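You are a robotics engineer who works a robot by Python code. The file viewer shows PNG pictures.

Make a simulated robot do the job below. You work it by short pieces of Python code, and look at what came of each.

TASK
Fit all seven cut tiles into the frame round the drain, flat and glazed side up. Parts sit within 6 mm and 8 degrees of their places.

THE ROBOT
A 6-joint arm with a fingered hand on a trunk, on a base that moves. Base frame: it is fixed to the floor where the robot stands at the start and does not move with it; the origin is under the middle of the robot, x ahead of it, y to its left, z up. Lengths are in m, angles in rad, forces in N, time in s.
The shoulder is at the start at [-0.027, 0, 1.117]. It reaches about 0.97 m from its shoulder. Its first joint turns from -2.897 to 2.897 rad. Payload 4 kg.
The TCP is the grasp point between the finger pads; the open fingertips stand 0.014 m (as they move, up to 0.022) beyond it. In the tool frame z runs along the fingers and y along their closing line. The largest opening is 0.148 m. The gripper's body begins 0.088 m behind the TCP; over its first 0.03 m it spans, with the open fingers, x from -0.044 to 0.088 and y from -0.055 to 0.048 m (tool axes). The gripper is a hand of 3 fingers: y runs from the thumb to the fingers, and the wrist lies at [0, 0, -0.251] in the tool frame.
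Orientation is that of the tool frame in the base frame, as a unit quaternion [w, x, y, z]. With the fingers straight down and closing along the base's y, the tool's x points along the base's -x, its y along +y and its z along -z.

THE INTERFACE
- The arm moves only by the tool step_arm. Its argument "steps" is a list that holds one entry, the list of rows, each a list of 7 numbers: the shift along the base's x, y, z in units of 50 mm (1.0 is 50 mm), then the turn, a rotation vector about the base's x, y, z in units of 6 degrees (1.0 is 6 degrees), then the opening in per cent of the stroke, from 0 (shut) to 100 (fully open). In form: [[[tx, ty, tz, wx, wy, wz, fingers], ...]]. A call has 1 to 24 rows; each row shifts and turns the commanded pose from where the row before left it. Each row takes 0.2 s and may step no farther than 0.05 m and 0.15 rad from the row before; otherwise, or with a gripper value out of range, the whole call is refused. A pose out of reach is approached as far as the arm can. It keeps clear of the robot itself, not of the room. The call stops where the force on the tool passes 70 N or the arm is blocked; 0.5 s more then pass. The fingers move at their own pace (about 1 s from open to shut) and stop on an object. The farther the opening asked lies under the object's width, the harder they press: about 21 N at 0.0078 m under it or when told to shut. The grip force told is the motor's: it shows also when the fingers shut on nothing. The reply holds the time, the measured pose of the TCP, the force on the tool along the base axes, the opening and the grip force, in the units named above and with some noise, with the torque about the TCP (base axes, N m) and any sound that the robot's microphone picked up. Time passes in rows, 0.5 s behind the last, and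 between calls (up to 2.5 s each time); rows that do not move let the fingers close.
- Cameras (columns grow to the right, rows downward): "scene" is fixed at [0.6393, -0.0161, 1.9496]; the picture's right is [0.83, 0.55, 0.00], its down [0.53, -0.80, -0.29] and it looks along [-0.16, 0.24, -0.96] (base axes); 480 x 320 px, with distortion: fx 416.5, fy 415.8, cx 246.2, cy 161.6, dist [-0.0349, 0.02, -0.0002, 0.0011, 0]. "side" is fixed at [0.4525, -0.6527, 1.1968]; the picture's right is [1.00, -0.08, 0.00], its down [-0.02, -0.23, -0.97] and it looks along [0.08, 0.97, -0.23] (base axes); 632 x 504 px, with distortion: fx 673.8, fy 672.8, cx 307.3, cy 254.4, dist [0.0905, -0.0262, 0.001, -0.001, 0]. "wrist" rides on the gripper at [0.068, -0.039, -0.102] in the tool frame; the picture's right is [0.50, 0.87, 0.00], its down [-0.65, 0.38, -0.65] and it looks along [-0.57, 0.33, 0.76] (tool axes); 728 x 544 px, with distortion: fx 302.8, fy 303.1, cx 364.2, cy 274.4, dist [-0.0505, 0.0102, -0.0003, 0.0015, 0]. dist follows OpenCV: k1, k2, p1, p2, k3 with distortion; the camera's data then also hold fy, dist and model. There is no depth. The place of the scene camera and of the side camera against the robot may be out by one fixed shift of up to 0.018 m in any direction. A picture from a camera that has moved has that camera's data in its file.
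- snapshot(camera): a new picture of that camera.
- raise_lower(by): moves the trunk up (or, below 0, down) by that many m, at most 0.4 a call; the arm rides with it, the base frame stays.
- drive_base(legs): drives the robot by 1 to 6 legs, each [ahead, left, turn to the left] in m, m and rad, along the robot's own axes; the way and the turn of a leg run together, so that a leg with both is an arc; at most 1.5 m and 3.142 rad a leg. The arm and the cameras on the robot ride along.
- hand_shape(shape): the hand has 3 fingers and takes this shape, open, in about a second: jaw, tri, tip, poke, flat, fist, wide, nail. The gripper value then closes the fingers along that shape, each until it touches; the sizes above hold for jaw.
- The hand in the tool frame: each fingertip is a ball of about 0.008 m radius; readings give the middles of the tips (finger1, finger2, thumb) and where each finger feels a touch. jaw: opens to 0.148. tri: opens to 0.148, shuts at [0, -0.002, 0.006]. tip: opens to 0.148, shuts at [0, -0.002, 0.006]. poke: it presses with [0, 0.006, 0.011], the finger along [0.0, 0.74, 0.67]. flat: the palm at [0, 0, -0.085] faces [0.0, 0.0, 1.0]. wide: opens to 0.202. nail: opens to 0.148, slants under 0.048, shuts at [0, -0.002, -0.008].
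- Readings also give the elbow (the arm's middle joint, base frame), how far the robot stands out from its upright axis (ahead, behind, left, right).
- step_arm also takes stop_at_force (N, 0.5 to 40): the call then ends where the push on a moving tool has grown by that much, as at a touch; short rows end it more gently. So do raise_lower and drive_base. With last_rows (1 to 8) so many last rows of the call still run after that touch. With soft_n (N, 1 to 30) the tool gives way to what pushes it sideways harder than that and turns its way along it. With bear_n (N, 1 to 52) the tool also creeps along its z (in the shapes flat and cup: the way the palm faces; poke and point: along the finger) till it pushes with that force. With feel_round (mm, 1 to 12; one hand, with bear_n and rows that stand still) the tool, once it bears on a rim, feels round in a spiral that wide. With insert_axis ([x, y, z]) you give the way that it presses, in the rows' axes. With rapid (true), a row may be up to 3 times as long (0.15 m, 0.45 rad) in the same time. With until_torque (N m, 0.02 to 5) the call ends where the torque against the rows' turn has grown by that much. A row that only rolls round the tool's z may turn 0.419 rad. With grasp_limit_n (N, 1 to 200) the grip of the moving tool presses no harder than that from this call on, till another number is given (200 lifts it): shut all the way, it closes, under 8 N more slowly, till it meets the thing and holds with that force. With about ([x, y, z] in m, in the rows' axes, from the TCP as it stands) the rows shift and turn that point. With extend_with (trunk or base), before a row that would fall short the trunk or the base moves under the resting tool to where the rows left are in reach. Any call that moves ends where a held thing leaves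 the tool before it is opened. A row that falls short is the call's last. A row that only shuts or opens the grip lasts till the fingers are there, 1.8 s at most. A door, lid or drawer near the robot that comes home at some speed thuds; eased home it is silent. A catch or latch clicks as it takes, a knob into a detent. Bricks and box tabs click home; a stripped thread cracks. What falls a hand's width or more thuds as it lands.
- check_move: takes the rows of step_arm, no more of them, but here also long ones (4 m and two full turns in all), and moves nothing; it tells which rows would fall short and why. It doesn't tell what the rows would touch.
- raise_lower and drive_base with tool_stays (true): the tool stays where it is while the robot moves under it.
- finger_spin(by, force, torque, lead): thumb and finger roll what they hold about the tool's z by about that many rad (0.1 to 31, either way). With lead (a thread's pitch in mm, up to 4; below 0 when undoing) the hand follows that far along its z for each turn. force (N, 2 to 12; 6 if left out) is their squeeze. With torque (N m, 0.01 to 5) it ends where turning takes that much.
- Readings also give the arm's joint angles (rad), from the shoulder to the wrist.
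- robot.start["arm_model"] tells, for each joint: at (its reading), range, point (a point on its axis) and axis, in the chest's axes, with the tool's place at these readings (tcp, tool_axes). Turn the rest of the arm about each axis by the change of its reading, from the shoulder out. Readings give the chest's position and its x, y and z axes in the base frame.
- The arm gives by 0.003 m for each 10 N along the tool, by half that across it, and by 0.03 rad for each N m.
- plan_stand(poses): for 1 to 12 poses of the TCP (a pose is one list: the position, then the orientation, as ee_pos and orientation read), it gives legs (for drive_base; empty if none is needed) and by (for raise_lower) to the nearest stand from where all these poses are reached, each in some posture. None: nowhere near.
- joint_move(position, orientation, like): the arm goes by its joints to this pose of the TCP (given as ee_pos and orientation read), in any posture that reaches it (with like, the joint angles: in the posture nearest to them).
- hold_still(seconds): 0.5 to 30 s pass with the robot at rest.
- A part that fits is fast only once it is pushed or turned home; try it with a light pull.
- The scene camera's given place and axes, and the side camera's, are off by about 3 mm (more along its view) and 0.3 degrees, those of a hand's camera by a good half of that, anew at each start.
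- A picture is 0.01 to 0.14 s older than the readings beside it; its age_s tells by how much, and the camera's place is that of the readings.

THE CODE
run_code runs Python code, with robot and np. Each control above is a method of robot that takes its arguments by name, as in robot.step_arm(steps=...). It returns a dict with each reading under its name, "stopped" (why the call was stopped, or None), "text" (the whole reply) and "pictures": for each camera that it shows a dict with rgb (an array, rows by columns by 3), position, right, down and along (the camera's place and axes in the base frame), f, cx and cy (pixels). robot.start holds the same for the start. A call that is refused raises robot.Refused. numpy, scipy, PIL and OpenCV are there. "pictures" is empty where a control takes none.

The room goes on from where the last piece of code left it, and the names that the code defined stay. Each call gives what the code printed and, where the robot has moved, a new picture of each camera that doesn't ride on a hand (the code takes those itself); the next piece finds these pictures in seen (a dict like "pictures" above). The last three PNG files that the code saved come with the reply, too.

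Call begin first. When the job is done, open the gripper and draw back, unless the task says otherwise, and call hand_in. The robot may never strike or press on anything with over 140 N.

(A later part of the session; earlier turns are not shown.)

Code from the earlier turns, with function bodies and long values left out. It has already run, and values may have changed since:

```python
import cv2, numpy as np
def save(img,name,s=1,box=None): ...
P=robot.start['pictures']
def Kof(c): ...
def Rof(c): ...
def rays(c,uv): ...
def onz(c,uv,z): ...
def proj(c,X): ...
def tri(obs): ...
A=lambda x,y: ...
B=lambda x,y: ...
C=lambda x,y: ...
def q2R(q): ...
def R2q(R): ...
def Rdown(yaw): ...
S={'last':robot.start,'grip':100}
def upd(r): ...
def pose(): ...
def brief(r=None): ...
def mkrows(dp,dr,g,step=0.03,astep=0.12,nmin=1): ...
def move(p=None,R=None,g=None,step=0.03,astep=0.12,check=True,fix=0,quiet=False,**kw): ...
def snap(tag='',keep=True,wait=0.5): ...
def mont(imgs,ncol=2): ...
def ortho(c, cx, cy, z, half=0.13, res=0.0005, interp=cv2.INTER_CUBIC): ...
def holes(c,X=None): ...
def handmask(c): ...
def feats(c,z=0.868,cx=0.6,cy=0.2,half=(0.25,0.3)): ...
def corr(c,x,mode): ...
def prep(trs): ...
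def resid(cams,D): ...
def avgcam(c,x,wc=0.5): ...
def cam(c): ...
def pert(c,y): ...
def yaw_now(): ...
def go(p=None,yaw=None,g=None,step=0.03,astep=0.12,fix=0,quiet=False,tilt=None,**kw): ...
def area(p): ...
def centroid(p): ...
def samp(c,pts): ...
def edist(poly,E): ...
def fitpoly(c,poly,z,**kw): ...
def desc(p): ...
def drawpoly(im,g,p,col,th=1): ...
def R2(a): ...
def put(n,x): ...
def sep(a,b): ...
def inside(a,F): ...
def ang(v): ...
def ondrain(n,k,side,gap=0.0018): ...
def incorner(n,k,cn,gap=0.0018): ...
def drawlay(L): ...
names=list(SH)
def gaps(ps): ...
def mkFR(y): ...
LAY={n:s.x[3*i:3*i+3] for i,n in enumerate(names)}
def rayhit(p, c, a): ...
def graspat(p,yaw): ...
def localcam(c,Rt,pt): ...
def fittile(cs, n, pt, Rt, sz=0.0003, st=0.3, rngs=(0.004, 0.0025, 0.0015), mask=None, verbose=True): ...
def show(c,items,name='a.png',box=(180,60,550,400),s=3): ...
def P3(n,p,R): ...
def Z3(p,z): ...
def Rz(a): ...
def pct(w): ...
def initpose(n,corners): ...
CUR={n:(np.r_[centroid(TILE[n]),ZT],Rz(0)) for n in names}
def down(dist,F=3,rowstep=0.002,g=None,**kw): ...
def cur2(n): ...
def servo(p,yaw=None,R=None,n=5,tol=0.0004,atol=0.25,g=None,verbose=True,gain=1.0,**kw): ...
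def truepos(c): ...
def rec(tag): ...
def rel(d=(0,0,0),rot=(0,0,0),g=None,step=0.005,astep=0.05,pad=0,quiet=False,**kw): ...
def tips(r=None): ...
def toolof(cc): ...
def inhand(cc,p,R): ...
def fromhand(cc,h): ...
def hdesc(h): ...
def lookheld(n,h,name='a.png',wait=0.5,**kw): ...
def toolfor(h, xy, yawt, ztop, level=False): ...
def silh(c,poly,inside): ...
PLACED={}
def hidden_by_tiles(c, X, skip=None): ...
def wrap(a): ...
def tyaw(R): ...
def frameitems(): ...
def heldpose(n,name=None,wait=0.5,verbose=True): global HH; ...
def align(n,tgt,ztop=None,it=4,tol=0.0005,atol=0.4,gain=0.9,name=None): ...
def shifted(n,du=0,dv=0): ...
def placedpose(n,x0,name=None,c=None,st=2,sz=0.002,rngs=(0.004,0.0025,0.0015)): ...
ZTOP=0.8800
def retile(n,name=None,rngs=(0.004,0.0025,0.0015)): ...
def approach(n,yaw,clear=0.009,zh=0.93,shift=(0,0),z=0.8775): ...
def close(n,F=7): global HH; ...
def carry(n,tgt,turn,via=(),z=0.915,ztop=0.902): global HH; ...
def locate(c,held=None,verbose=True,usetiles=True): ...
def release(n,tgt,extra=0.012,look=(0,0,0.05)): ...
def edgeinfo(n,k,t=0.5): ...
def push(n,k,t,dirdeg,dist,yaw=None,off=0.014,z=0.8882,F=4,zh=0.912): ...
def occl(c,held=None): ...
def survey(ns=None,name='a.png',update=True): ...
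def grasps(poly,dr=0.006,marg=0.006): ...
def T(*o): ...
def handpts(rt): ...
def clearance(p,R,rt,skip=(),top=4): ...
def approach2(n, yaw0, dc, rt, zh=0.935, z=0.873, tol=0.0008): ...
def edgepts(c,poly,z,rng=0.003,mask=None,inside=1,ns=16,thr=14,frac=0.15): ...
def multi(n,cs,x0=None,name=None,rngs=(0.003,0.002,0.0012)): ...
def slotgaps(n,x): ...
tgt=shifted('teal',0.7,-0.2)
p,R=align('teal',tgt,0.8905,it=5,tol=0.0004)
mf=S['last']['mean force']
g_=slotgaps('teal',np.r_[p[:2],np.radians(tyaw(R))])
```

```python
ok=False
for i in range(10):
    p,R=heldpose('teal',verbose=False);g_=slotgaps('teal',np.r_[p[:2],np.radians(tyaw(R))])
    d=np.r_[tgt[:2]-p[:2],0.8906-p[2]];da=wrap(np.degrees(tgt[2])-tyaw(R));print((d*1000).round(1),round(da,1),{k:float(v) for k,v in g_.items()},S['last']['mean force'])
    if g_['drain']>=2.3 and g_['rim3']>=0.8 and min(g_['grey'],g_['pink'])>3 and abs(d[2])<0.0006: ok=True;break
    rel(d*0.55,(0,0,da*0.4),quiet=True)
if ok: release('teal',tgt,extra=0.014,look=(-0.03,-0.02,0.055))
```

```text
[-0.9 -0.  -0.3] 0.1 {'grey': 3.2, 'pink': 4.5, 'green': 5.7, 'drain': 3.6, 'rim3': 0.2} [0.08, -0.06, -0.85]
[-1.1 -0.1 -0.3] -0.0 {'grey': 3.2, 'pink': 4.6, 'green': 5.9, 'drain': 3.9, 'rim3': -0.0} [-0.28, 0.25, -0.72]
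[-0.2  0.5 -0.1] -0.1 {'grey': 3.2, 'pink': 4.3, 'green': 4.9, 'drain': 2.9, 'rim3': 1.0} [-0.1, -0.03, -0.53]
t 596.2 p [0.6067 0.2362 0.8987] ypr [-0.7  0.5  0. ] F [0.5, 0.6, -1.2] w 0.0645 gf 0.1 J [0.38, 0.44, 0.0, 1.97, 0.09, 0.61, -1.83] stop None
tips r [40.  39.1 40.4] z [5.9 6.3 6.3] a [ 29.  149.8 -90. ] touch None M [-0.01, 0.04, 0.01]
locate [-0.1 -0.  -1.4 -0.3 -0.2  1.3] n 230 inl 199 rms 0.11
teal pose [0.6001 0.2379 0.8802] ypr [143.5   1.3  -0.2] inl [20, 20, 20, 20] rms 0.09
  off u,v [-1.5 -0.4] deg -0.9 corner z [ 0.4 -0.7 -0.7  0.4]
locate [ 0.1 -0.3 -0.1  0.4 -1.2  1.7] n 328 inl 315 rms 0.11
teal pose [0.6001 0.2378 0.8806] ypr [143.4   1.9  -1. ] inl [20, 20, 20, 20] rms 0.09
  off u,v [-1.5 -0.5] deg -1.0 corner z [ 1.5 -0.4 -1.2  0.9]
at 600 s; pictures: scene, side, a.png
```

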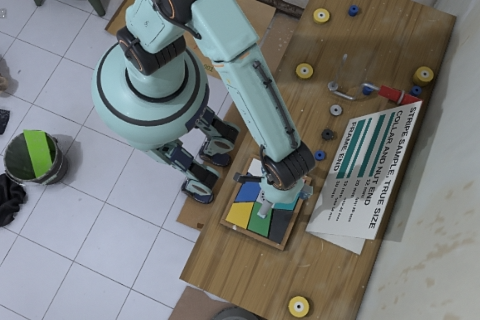

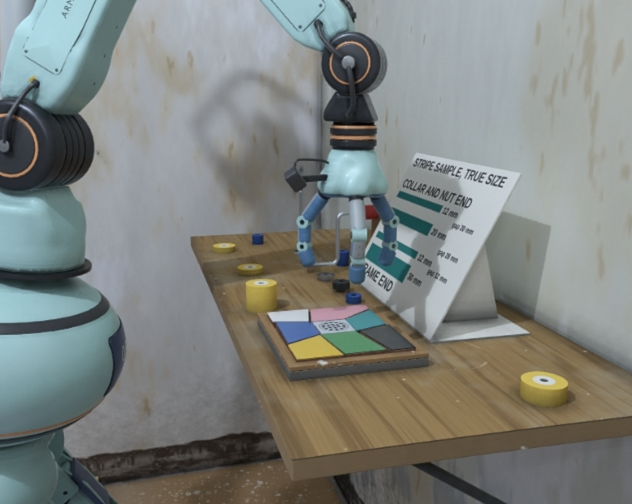

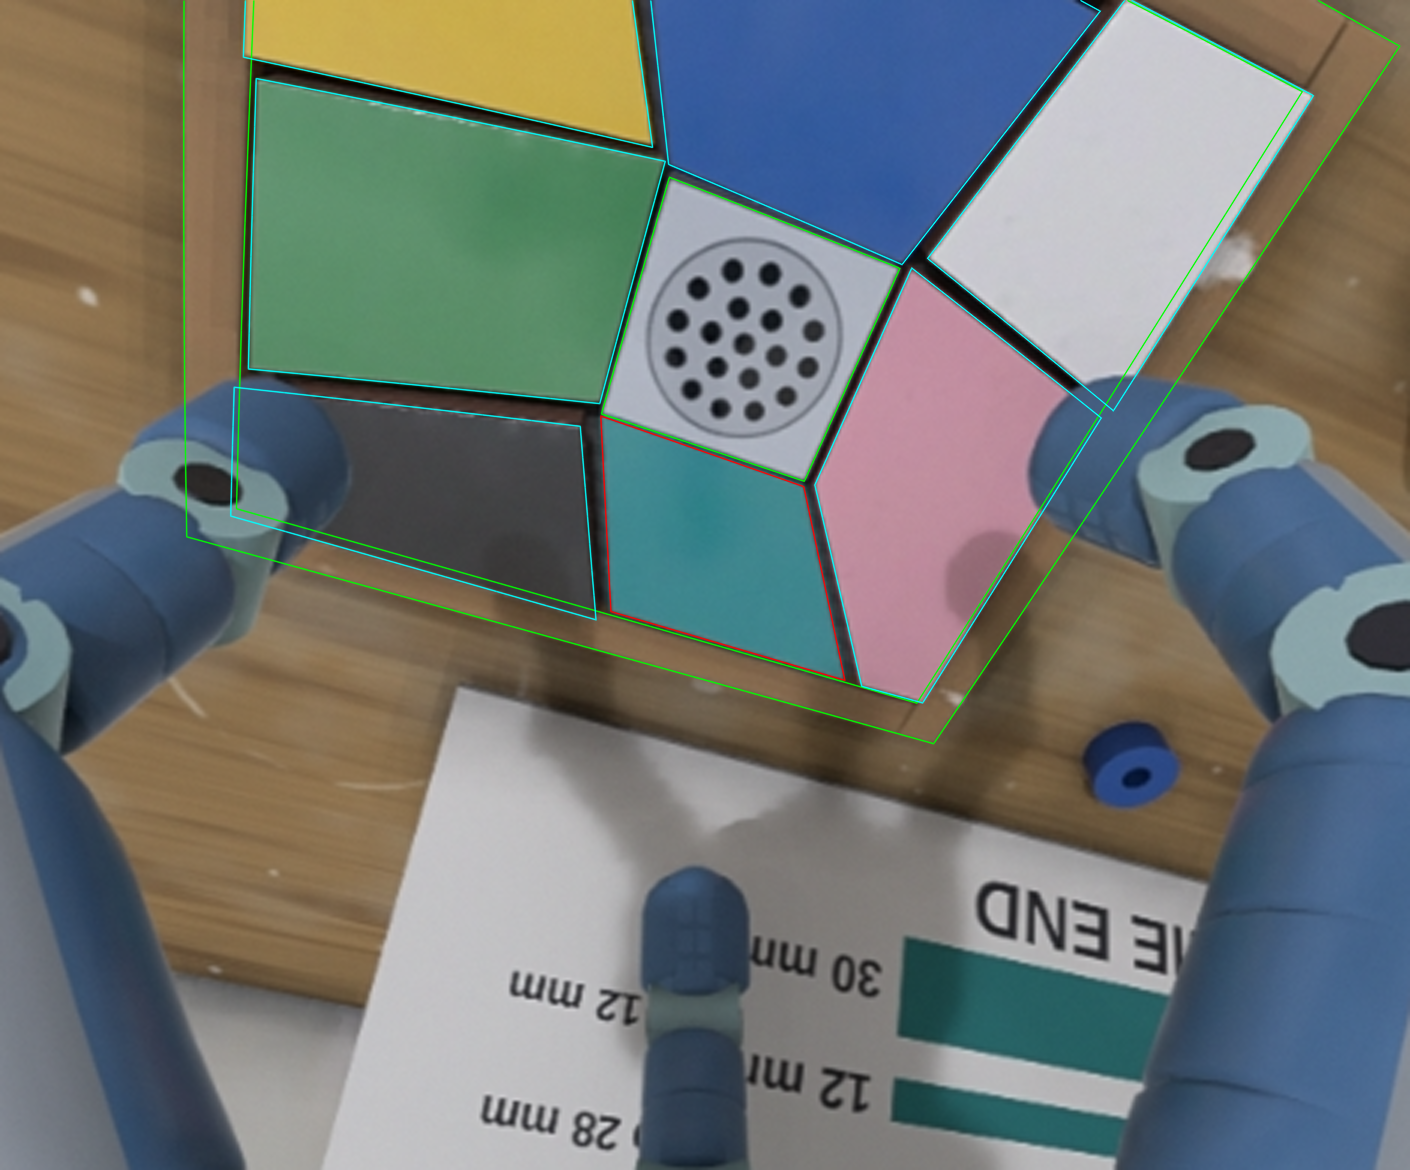

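```python
FC=[]
for pos,yaw in(((0.56,0.205,0.99),-20),((0.555,0.215,1.0),-110),((0.545,0.205,0.99),-200),((0.555,0.195,1.0),55)):
    go(pos,yaw,g=100,step=0.02,quiet=True)
    FC.append(locate(cam(snap(keep=False)),usetiles=False))
FINAL={}
for n in names:
    p,R=multi(n,FC);FINAL[n]=(p,R);print('    tilt %.2f deg'%np.degrees(np.arccos(R.apply([0,0,1])[2])),'dist %.1f mm'%(np.linalg.norm(p[:2]-LAY[n][:2])*1000))
ims=[]
for c in FC:
    im,f,g=ortho(c,0.555,0.205,ZTOP,0.125,0.00036);ims.append(im)
save(mont(ims),'a.png')
c=robot.snapshot(camera='side')['pictures']['side'];save(c['rgb'],'b.png',6,(240,280,440,390))
```

```text
locate [ 0.6  0.2 -0.3  0.5 -0.7 -0.2] n 211 inl 201 rms 0.1
locate [ 0.3 -0.4 -0.4  0.  -0.6  0.4] n 226 inl 217 rms 0.12
locate [0.4 0.7 0.  0.2 1.  0.7] n 204 inl 196 rms 0.09
locate [ 0.3  0.5 -0.8  0.1 -0.8  0.9] n 250 inl 240 rms 0.11
yellow pose [0.5189 0.1382 0.8803] ypr [170.1  -0.3   0.3] inl [69, 80, 80, 75] rms 0.12
    off u,v [-1.8 -1.7] deg 0.1 corner z [-0.   0.3  0.5  0.2]
    tilt 0.41 deg dist 2.5 mm
grey pose [0.6188 0.1699 0.8802] ypr [76.8  1.1  0. ] inl [62, 76, 62, 71] rms 0.16
    off u,v [ 1.8 -1.6] deg -0.1 corner z [ 0.8  0.3 -0.3 -0. ]
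    tilt 1.08 deg dist 2.4 mm
blue pose [0.503  0.2046 0.8802] ypr [-99.1  -1.3   0.1] inl [76, 80, 74, 80] rms 0.16
    off u,v [0.8 0.4] deg -1.2 corner z [ 0.9  0.8 -0.4 -0.2]
    tilt 1.32 deg dist 0.8 mm
white pose [0.497  0.2658 0.8803] ypr [ 1.785e+02 -5.000e-01  1.000e-01] inl [80, 80, 80, 80] rms 0.1
    off u,v [-1.6  1.8] deg -0.1 corner z [0.1 0.5 0.6 0.1]
    tilt 0.48 deg dist 2.4 mm
pink pose [0.5642 0.2747 0.8802] ypr [34.4 -0.3 -0.3] inl [80, 80, 80, 80, 80] rms 0.12
    off u,v [-1.3  0.4] deg 0.5 corner z [ 0.2 -0.1  0.2  0.4  0.3]
    tilt 0.44 deg dist 1.3 mm
teal pose [0.6004 0.2381 0.8803] ypr [ 1.438e+02  1.500e+00 -1.000e-01] inl [80, 61, 80, 70] rms 0.17
    off u,v [-1.2 -0.3] deg -0.6 corner z [ 0.9 -0.4 -0.2  1. ]
    tilt 1.52 deg dist 1.2 mm
green pose [0.5689 0.1556 0.8801] ypr [24.8 -0.1  0.6] inl [80, 80, 72, 80] rms 0.16
    off u,v [-1.9  0.8] deg 1.0 corner z [ 0.5  0.4 -0.3 -0.1]
    tilt 0.58 deg dist 2.1 mm
at 618 s; pictures: scene, side, a.png, b.png
```

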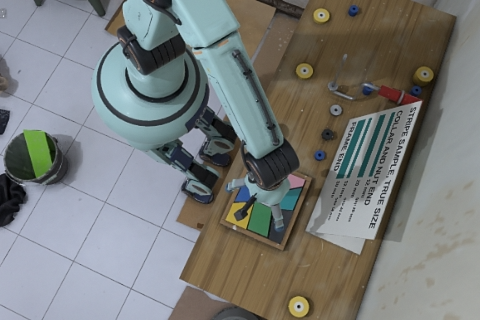

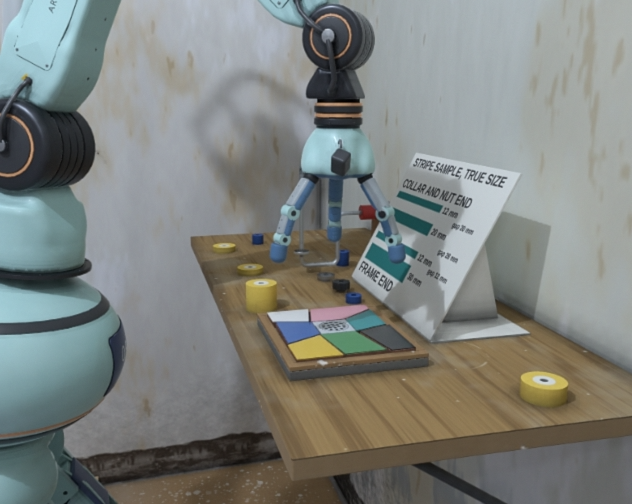

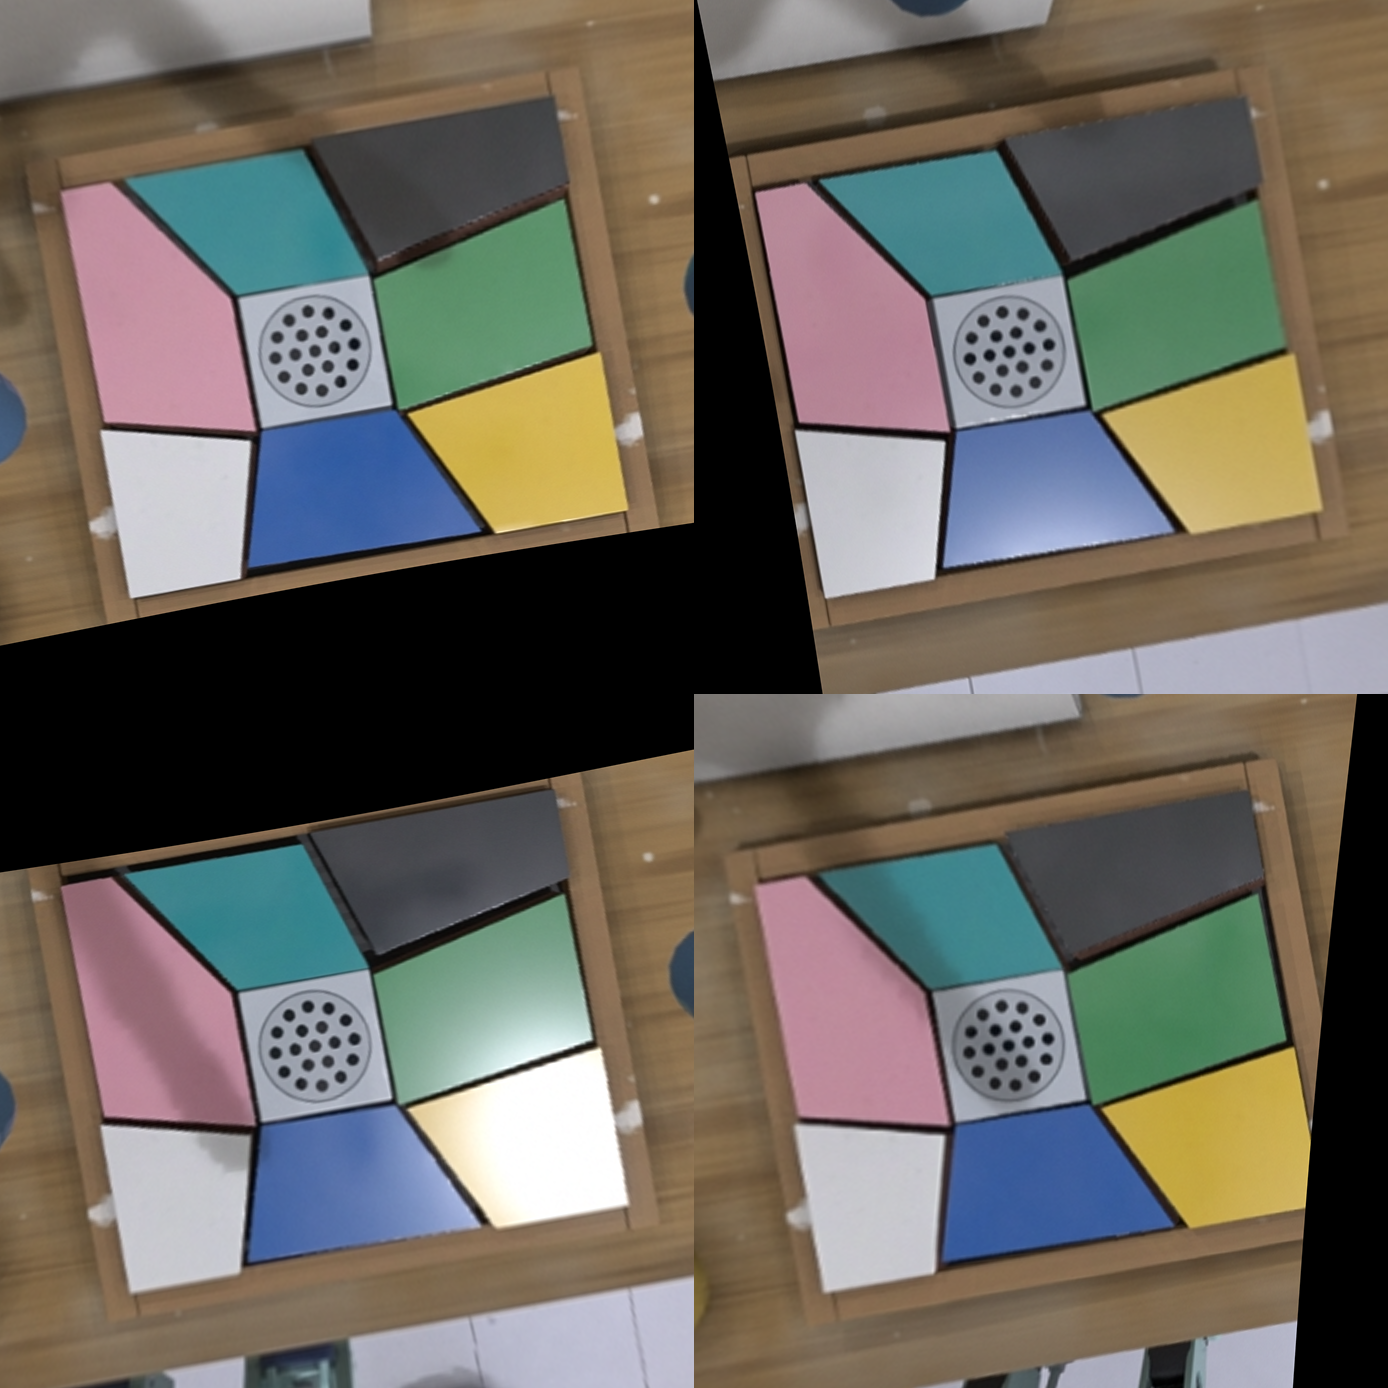

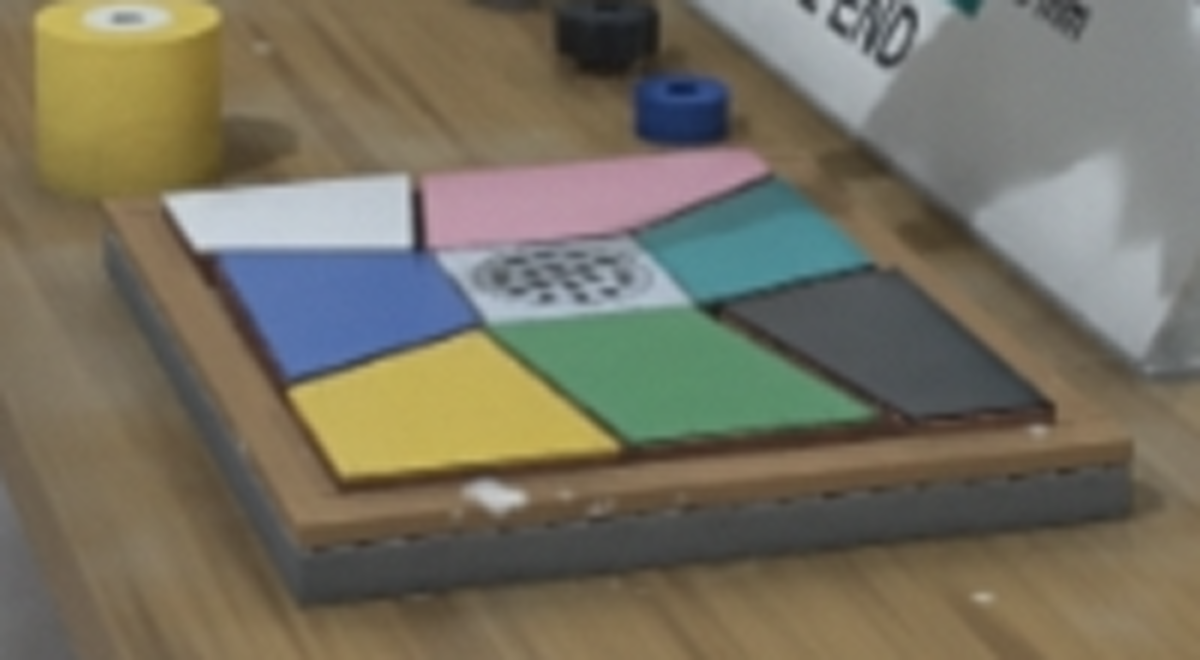

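```python
for n in names: PLACED[n]=np.r_[FINAL[n][0][:2],np.radians(tyaw(FINAL[n][1]))]
go([0.56,0.21,0.97],-20,step=0.02,quiet=True)
upd(robot.hand_shape(shape='poke'));S['grip']=100;rel(pad=1,quiet=True)
for n,k in(('teal',3),('blue',0)):
    m,nr=edgeinfo(n,k);q=m-nr*0.013
    go([*q,0.915],-20,step=0.012,quiet=True);go([*q,0.903],-20,step=0.004,quiet=True)
    r=down(0.010,4,rowstep=0.001);tips()
    rel((0,0,0.02),step=0.005,quiet=True)
go([0.555,0.205,0.99],-20,step=0.02,quiet=True)
upd(robot.hand_shape(shape='jaw'));S['grip']=100
FC2=[]
for pos,yaw in(((0.56,0.205,0.99),-20),((0.555,0.215,1.0),-110),((0.545,0.205,0.99),-200),((0.555,0.195,1.0),55)):
    go(pos,yaw,g=100,step=0.02,quiet=True)
    FC2.append(locate(cam(snap(keep=False)),usetiles=False,verbose=False))
for n in names:
    p,R=fittile(FC2,n,*FINAL[n],sz=0.003,st=3,rngs=(0.003,0.002,0.0012),verbose=False)
    print(n,'dist %.1f mm'%(np.linalg.norm(p[:2]-LAY[n][:2])*1000),'deg %.1f'%wrap(tyaw(R)-np.degrees(LAY[n][2])),'top %.4f'%p[2],'corner z change',((P3(n,p,R)-P3(n,*FINAL[n]))[:,2]*1000).round(1))
save(ortho(FC2[3],0.555,0.205,ZTOP,0.125,0.0003)[0],'a.png')
```

```text
t 627.6 p [0.5903 0.2222 0.8974] ypr [-20.   -0.3   0.2] F [0.0, 0.4, 1.4] w 0.0001 gf 0.1 J [0.42, 0.42, 0.0, 2.02, 0.11, 0.57, -1.55] stop stopped in row 9: the force on the tool changed by as much as was asked; the commanded pose now lies on the row's line, as far along as the tool got
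tips r [18.7 19.   0.6] z [-32.7 -32.7   5.9] a [ 31.2 147.2 -59. ] touch [None, None, [0.0007, 0.0027, 0.0148]] M [-0.02, -0.01, -0.02]
t 634.3 p [0.5161 0.2095 0.8962] ypr [-19.9   0.   -0.1] F [-0.6, 0.3, 2.1] w 0.0001 gf 0.1 J [0.49, 0.31, 0.0, 2.25, 0.15, 0.46, -1.66] stop stopped in row 10: the force on the tool changed by as much as was asked; the commanded pose now lies on the row's line, as far along as the tool got
tips r [18.7 19.   0.6] z [-32.7 -32.7   5.9] a [ 31.2 147.2 -59. ] touch [None, None, [0.0004, 0.0016, 0.015]] M [-0.03, 0.0, 0.0]
yellow dist 2.5 mm deg 0.0 top 0.8804 corner z change [-0.  -0.2  0.3  0.3]
grey dist 2.5 mm deg 0.0 top 0.8803 corner z change [ 0.  -0.1  0.1  0.4]
blue dist 0.9 mm deg -1.2 top 0.8804 corner z change [0.2 0.1 0.1 0.2]
white dist 2.4 mm deg -0.0 top 0.8806 corner z change [ 0.5  0.2 -0.1  0.4]
pink dist 1.3 mm deg 0.5 top 0.8801 corner z change [-0.1  0.   0.1 -0.  -0.1]
teal dist 1.4 mm deg -0.8 top 0.8804 corner z change [ 0.3 -0.1 -0.1  0.3]
green dist 2.1 mm deg 1.0 top 0.8803 corner z change [0.2 0.2 0.1 0.2]
at 655 s; pictures: scene, side, a.png
```

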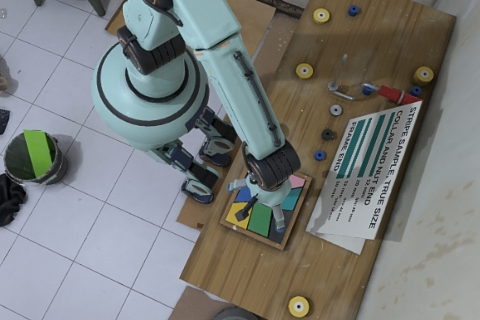

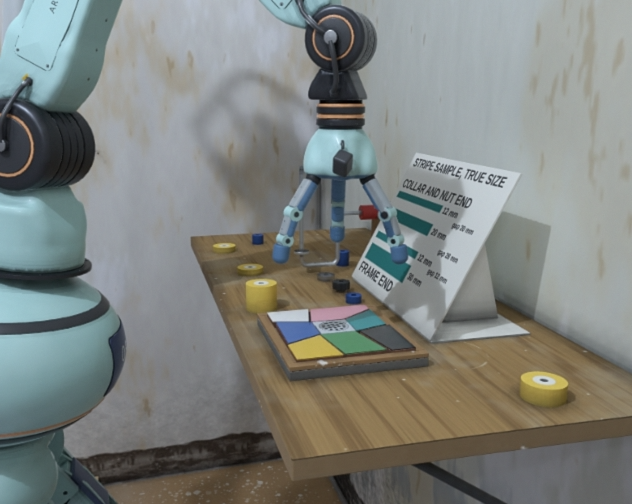

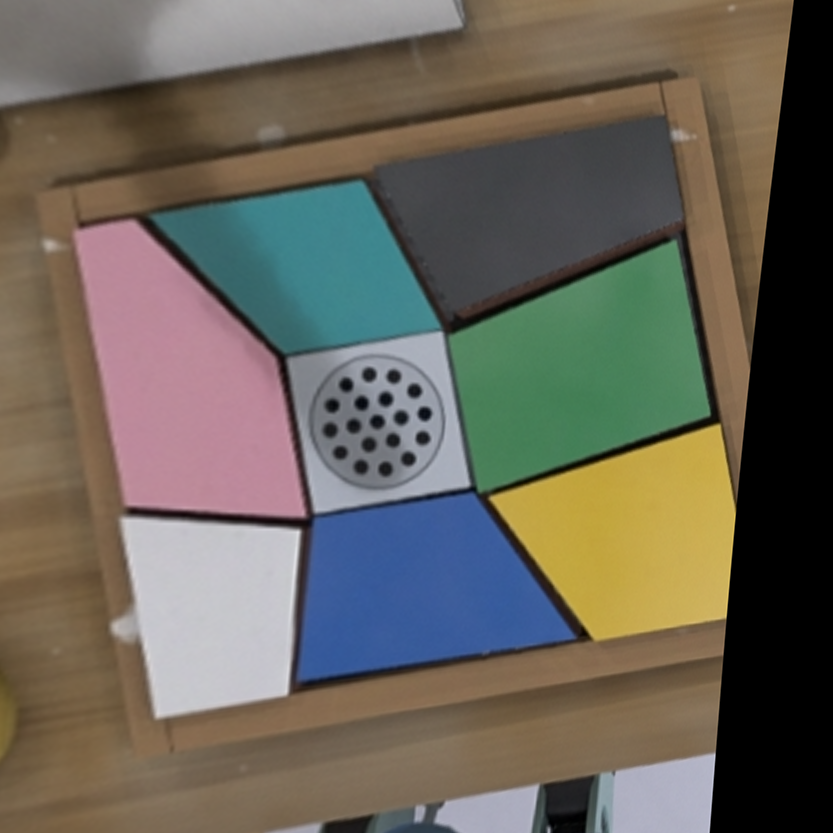

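```python
go([0.53,0.18,1.14],-20,g=100,step=0.02,quiet=True)
go([0.40,-0.08,1.17],-50,step=0.025)
upd(robot.hold_still(seconds=2))
a=robot.snapshot(camera='scene')['pictures']['scene']['rgb'];b=robot.snapshot(camera='side')['pictures']['side']['rgb']
save(np.hstack([P['scene']['rgb'][:,200:460],a[:,200:460]]),'a.png',2.7)
save(np.vstack([P['side']['rgb'][140:460,180:632],b[140:460,180:632]]),'b.png',2)
print(S['last']['gripper_width'],S['last']['shape'])
```

```text
t 660.3 p [ 0.4008 -0.0794  1.1698] ypr [-50.1   0.1   0.3] F [0.6, 0.6, -0.4] w 0.1478 gf 0.1 J [1.29, 0.21, 0.0, 1.57, 0.14, 1.33, -1.84] stop None
0.1478 jaw
at 662 s; pictures: scene, side, a.png, b.png
```

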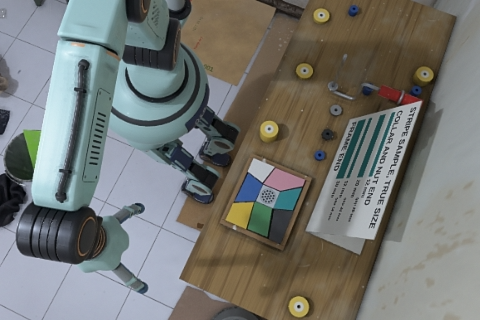

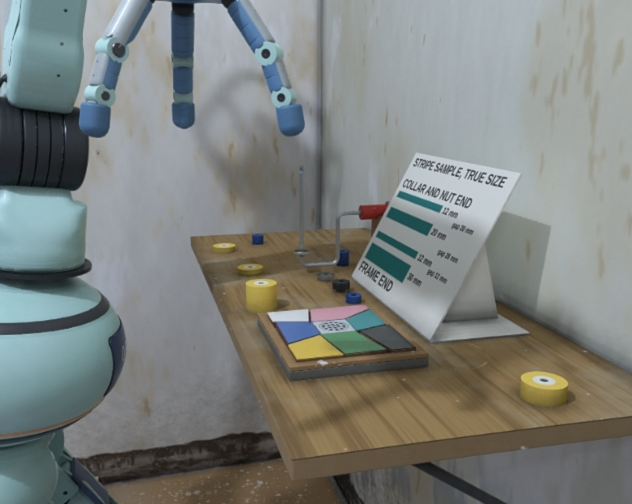

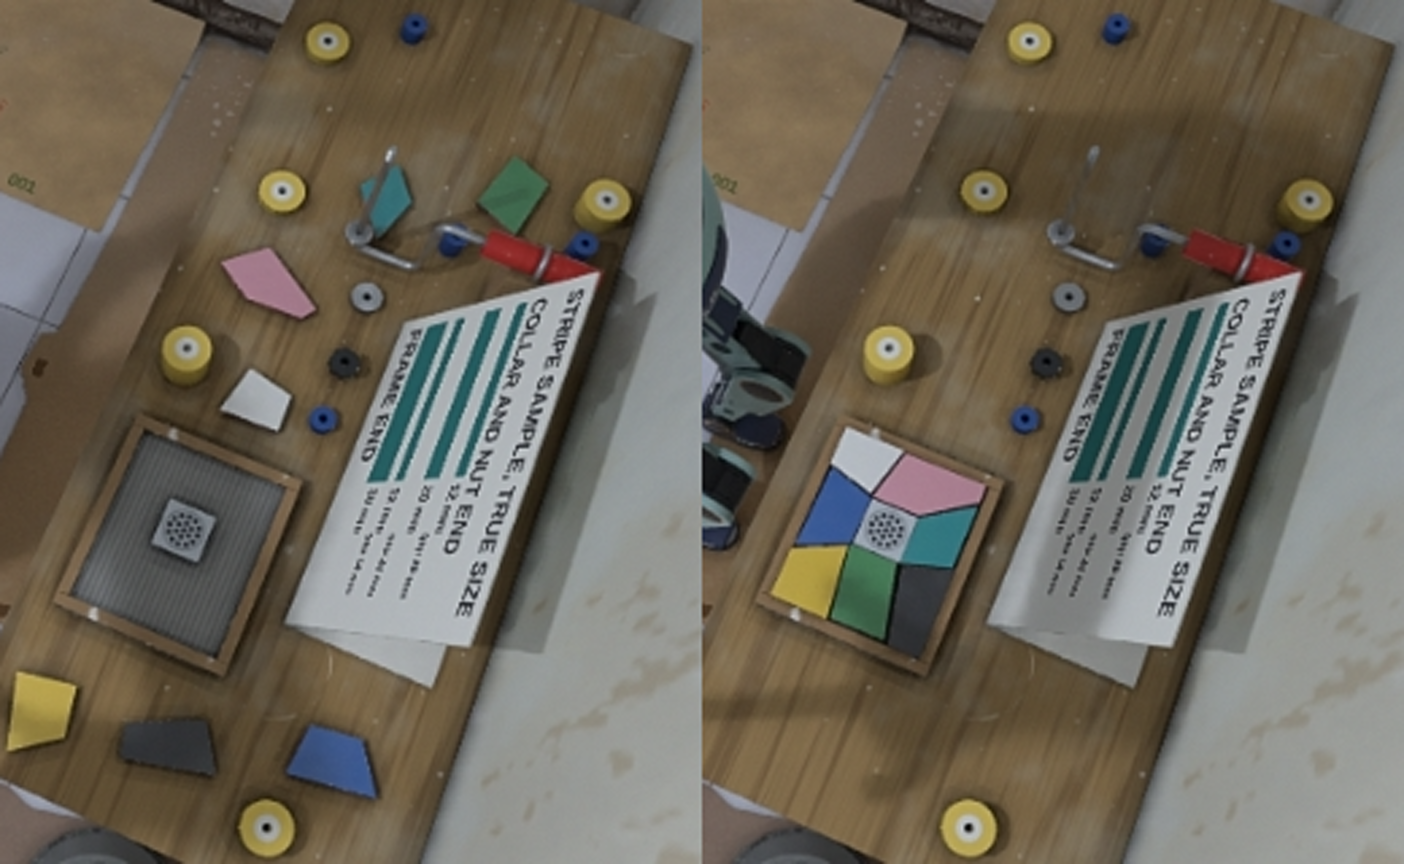

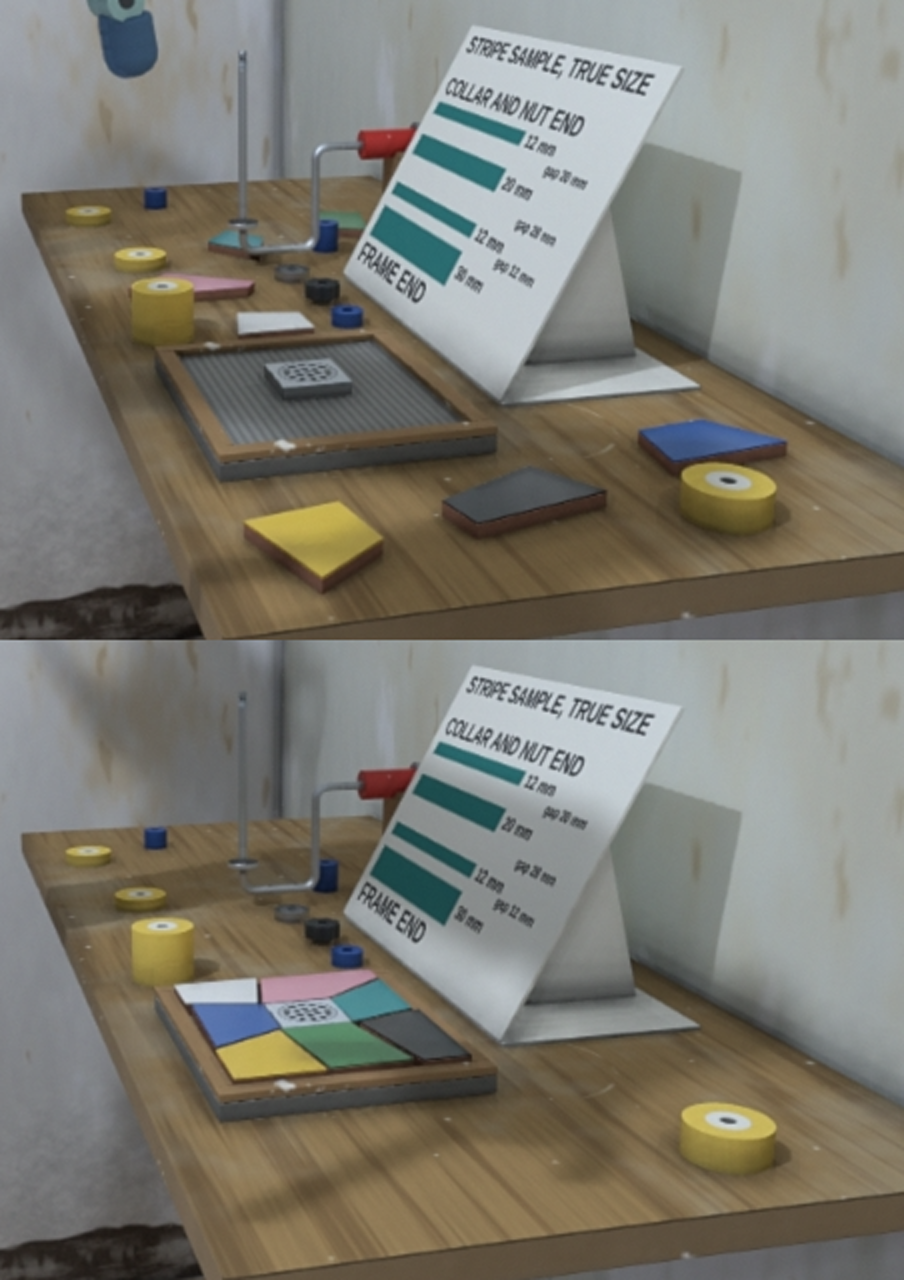

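Request:
hand_in()

```text
Handed in.
```

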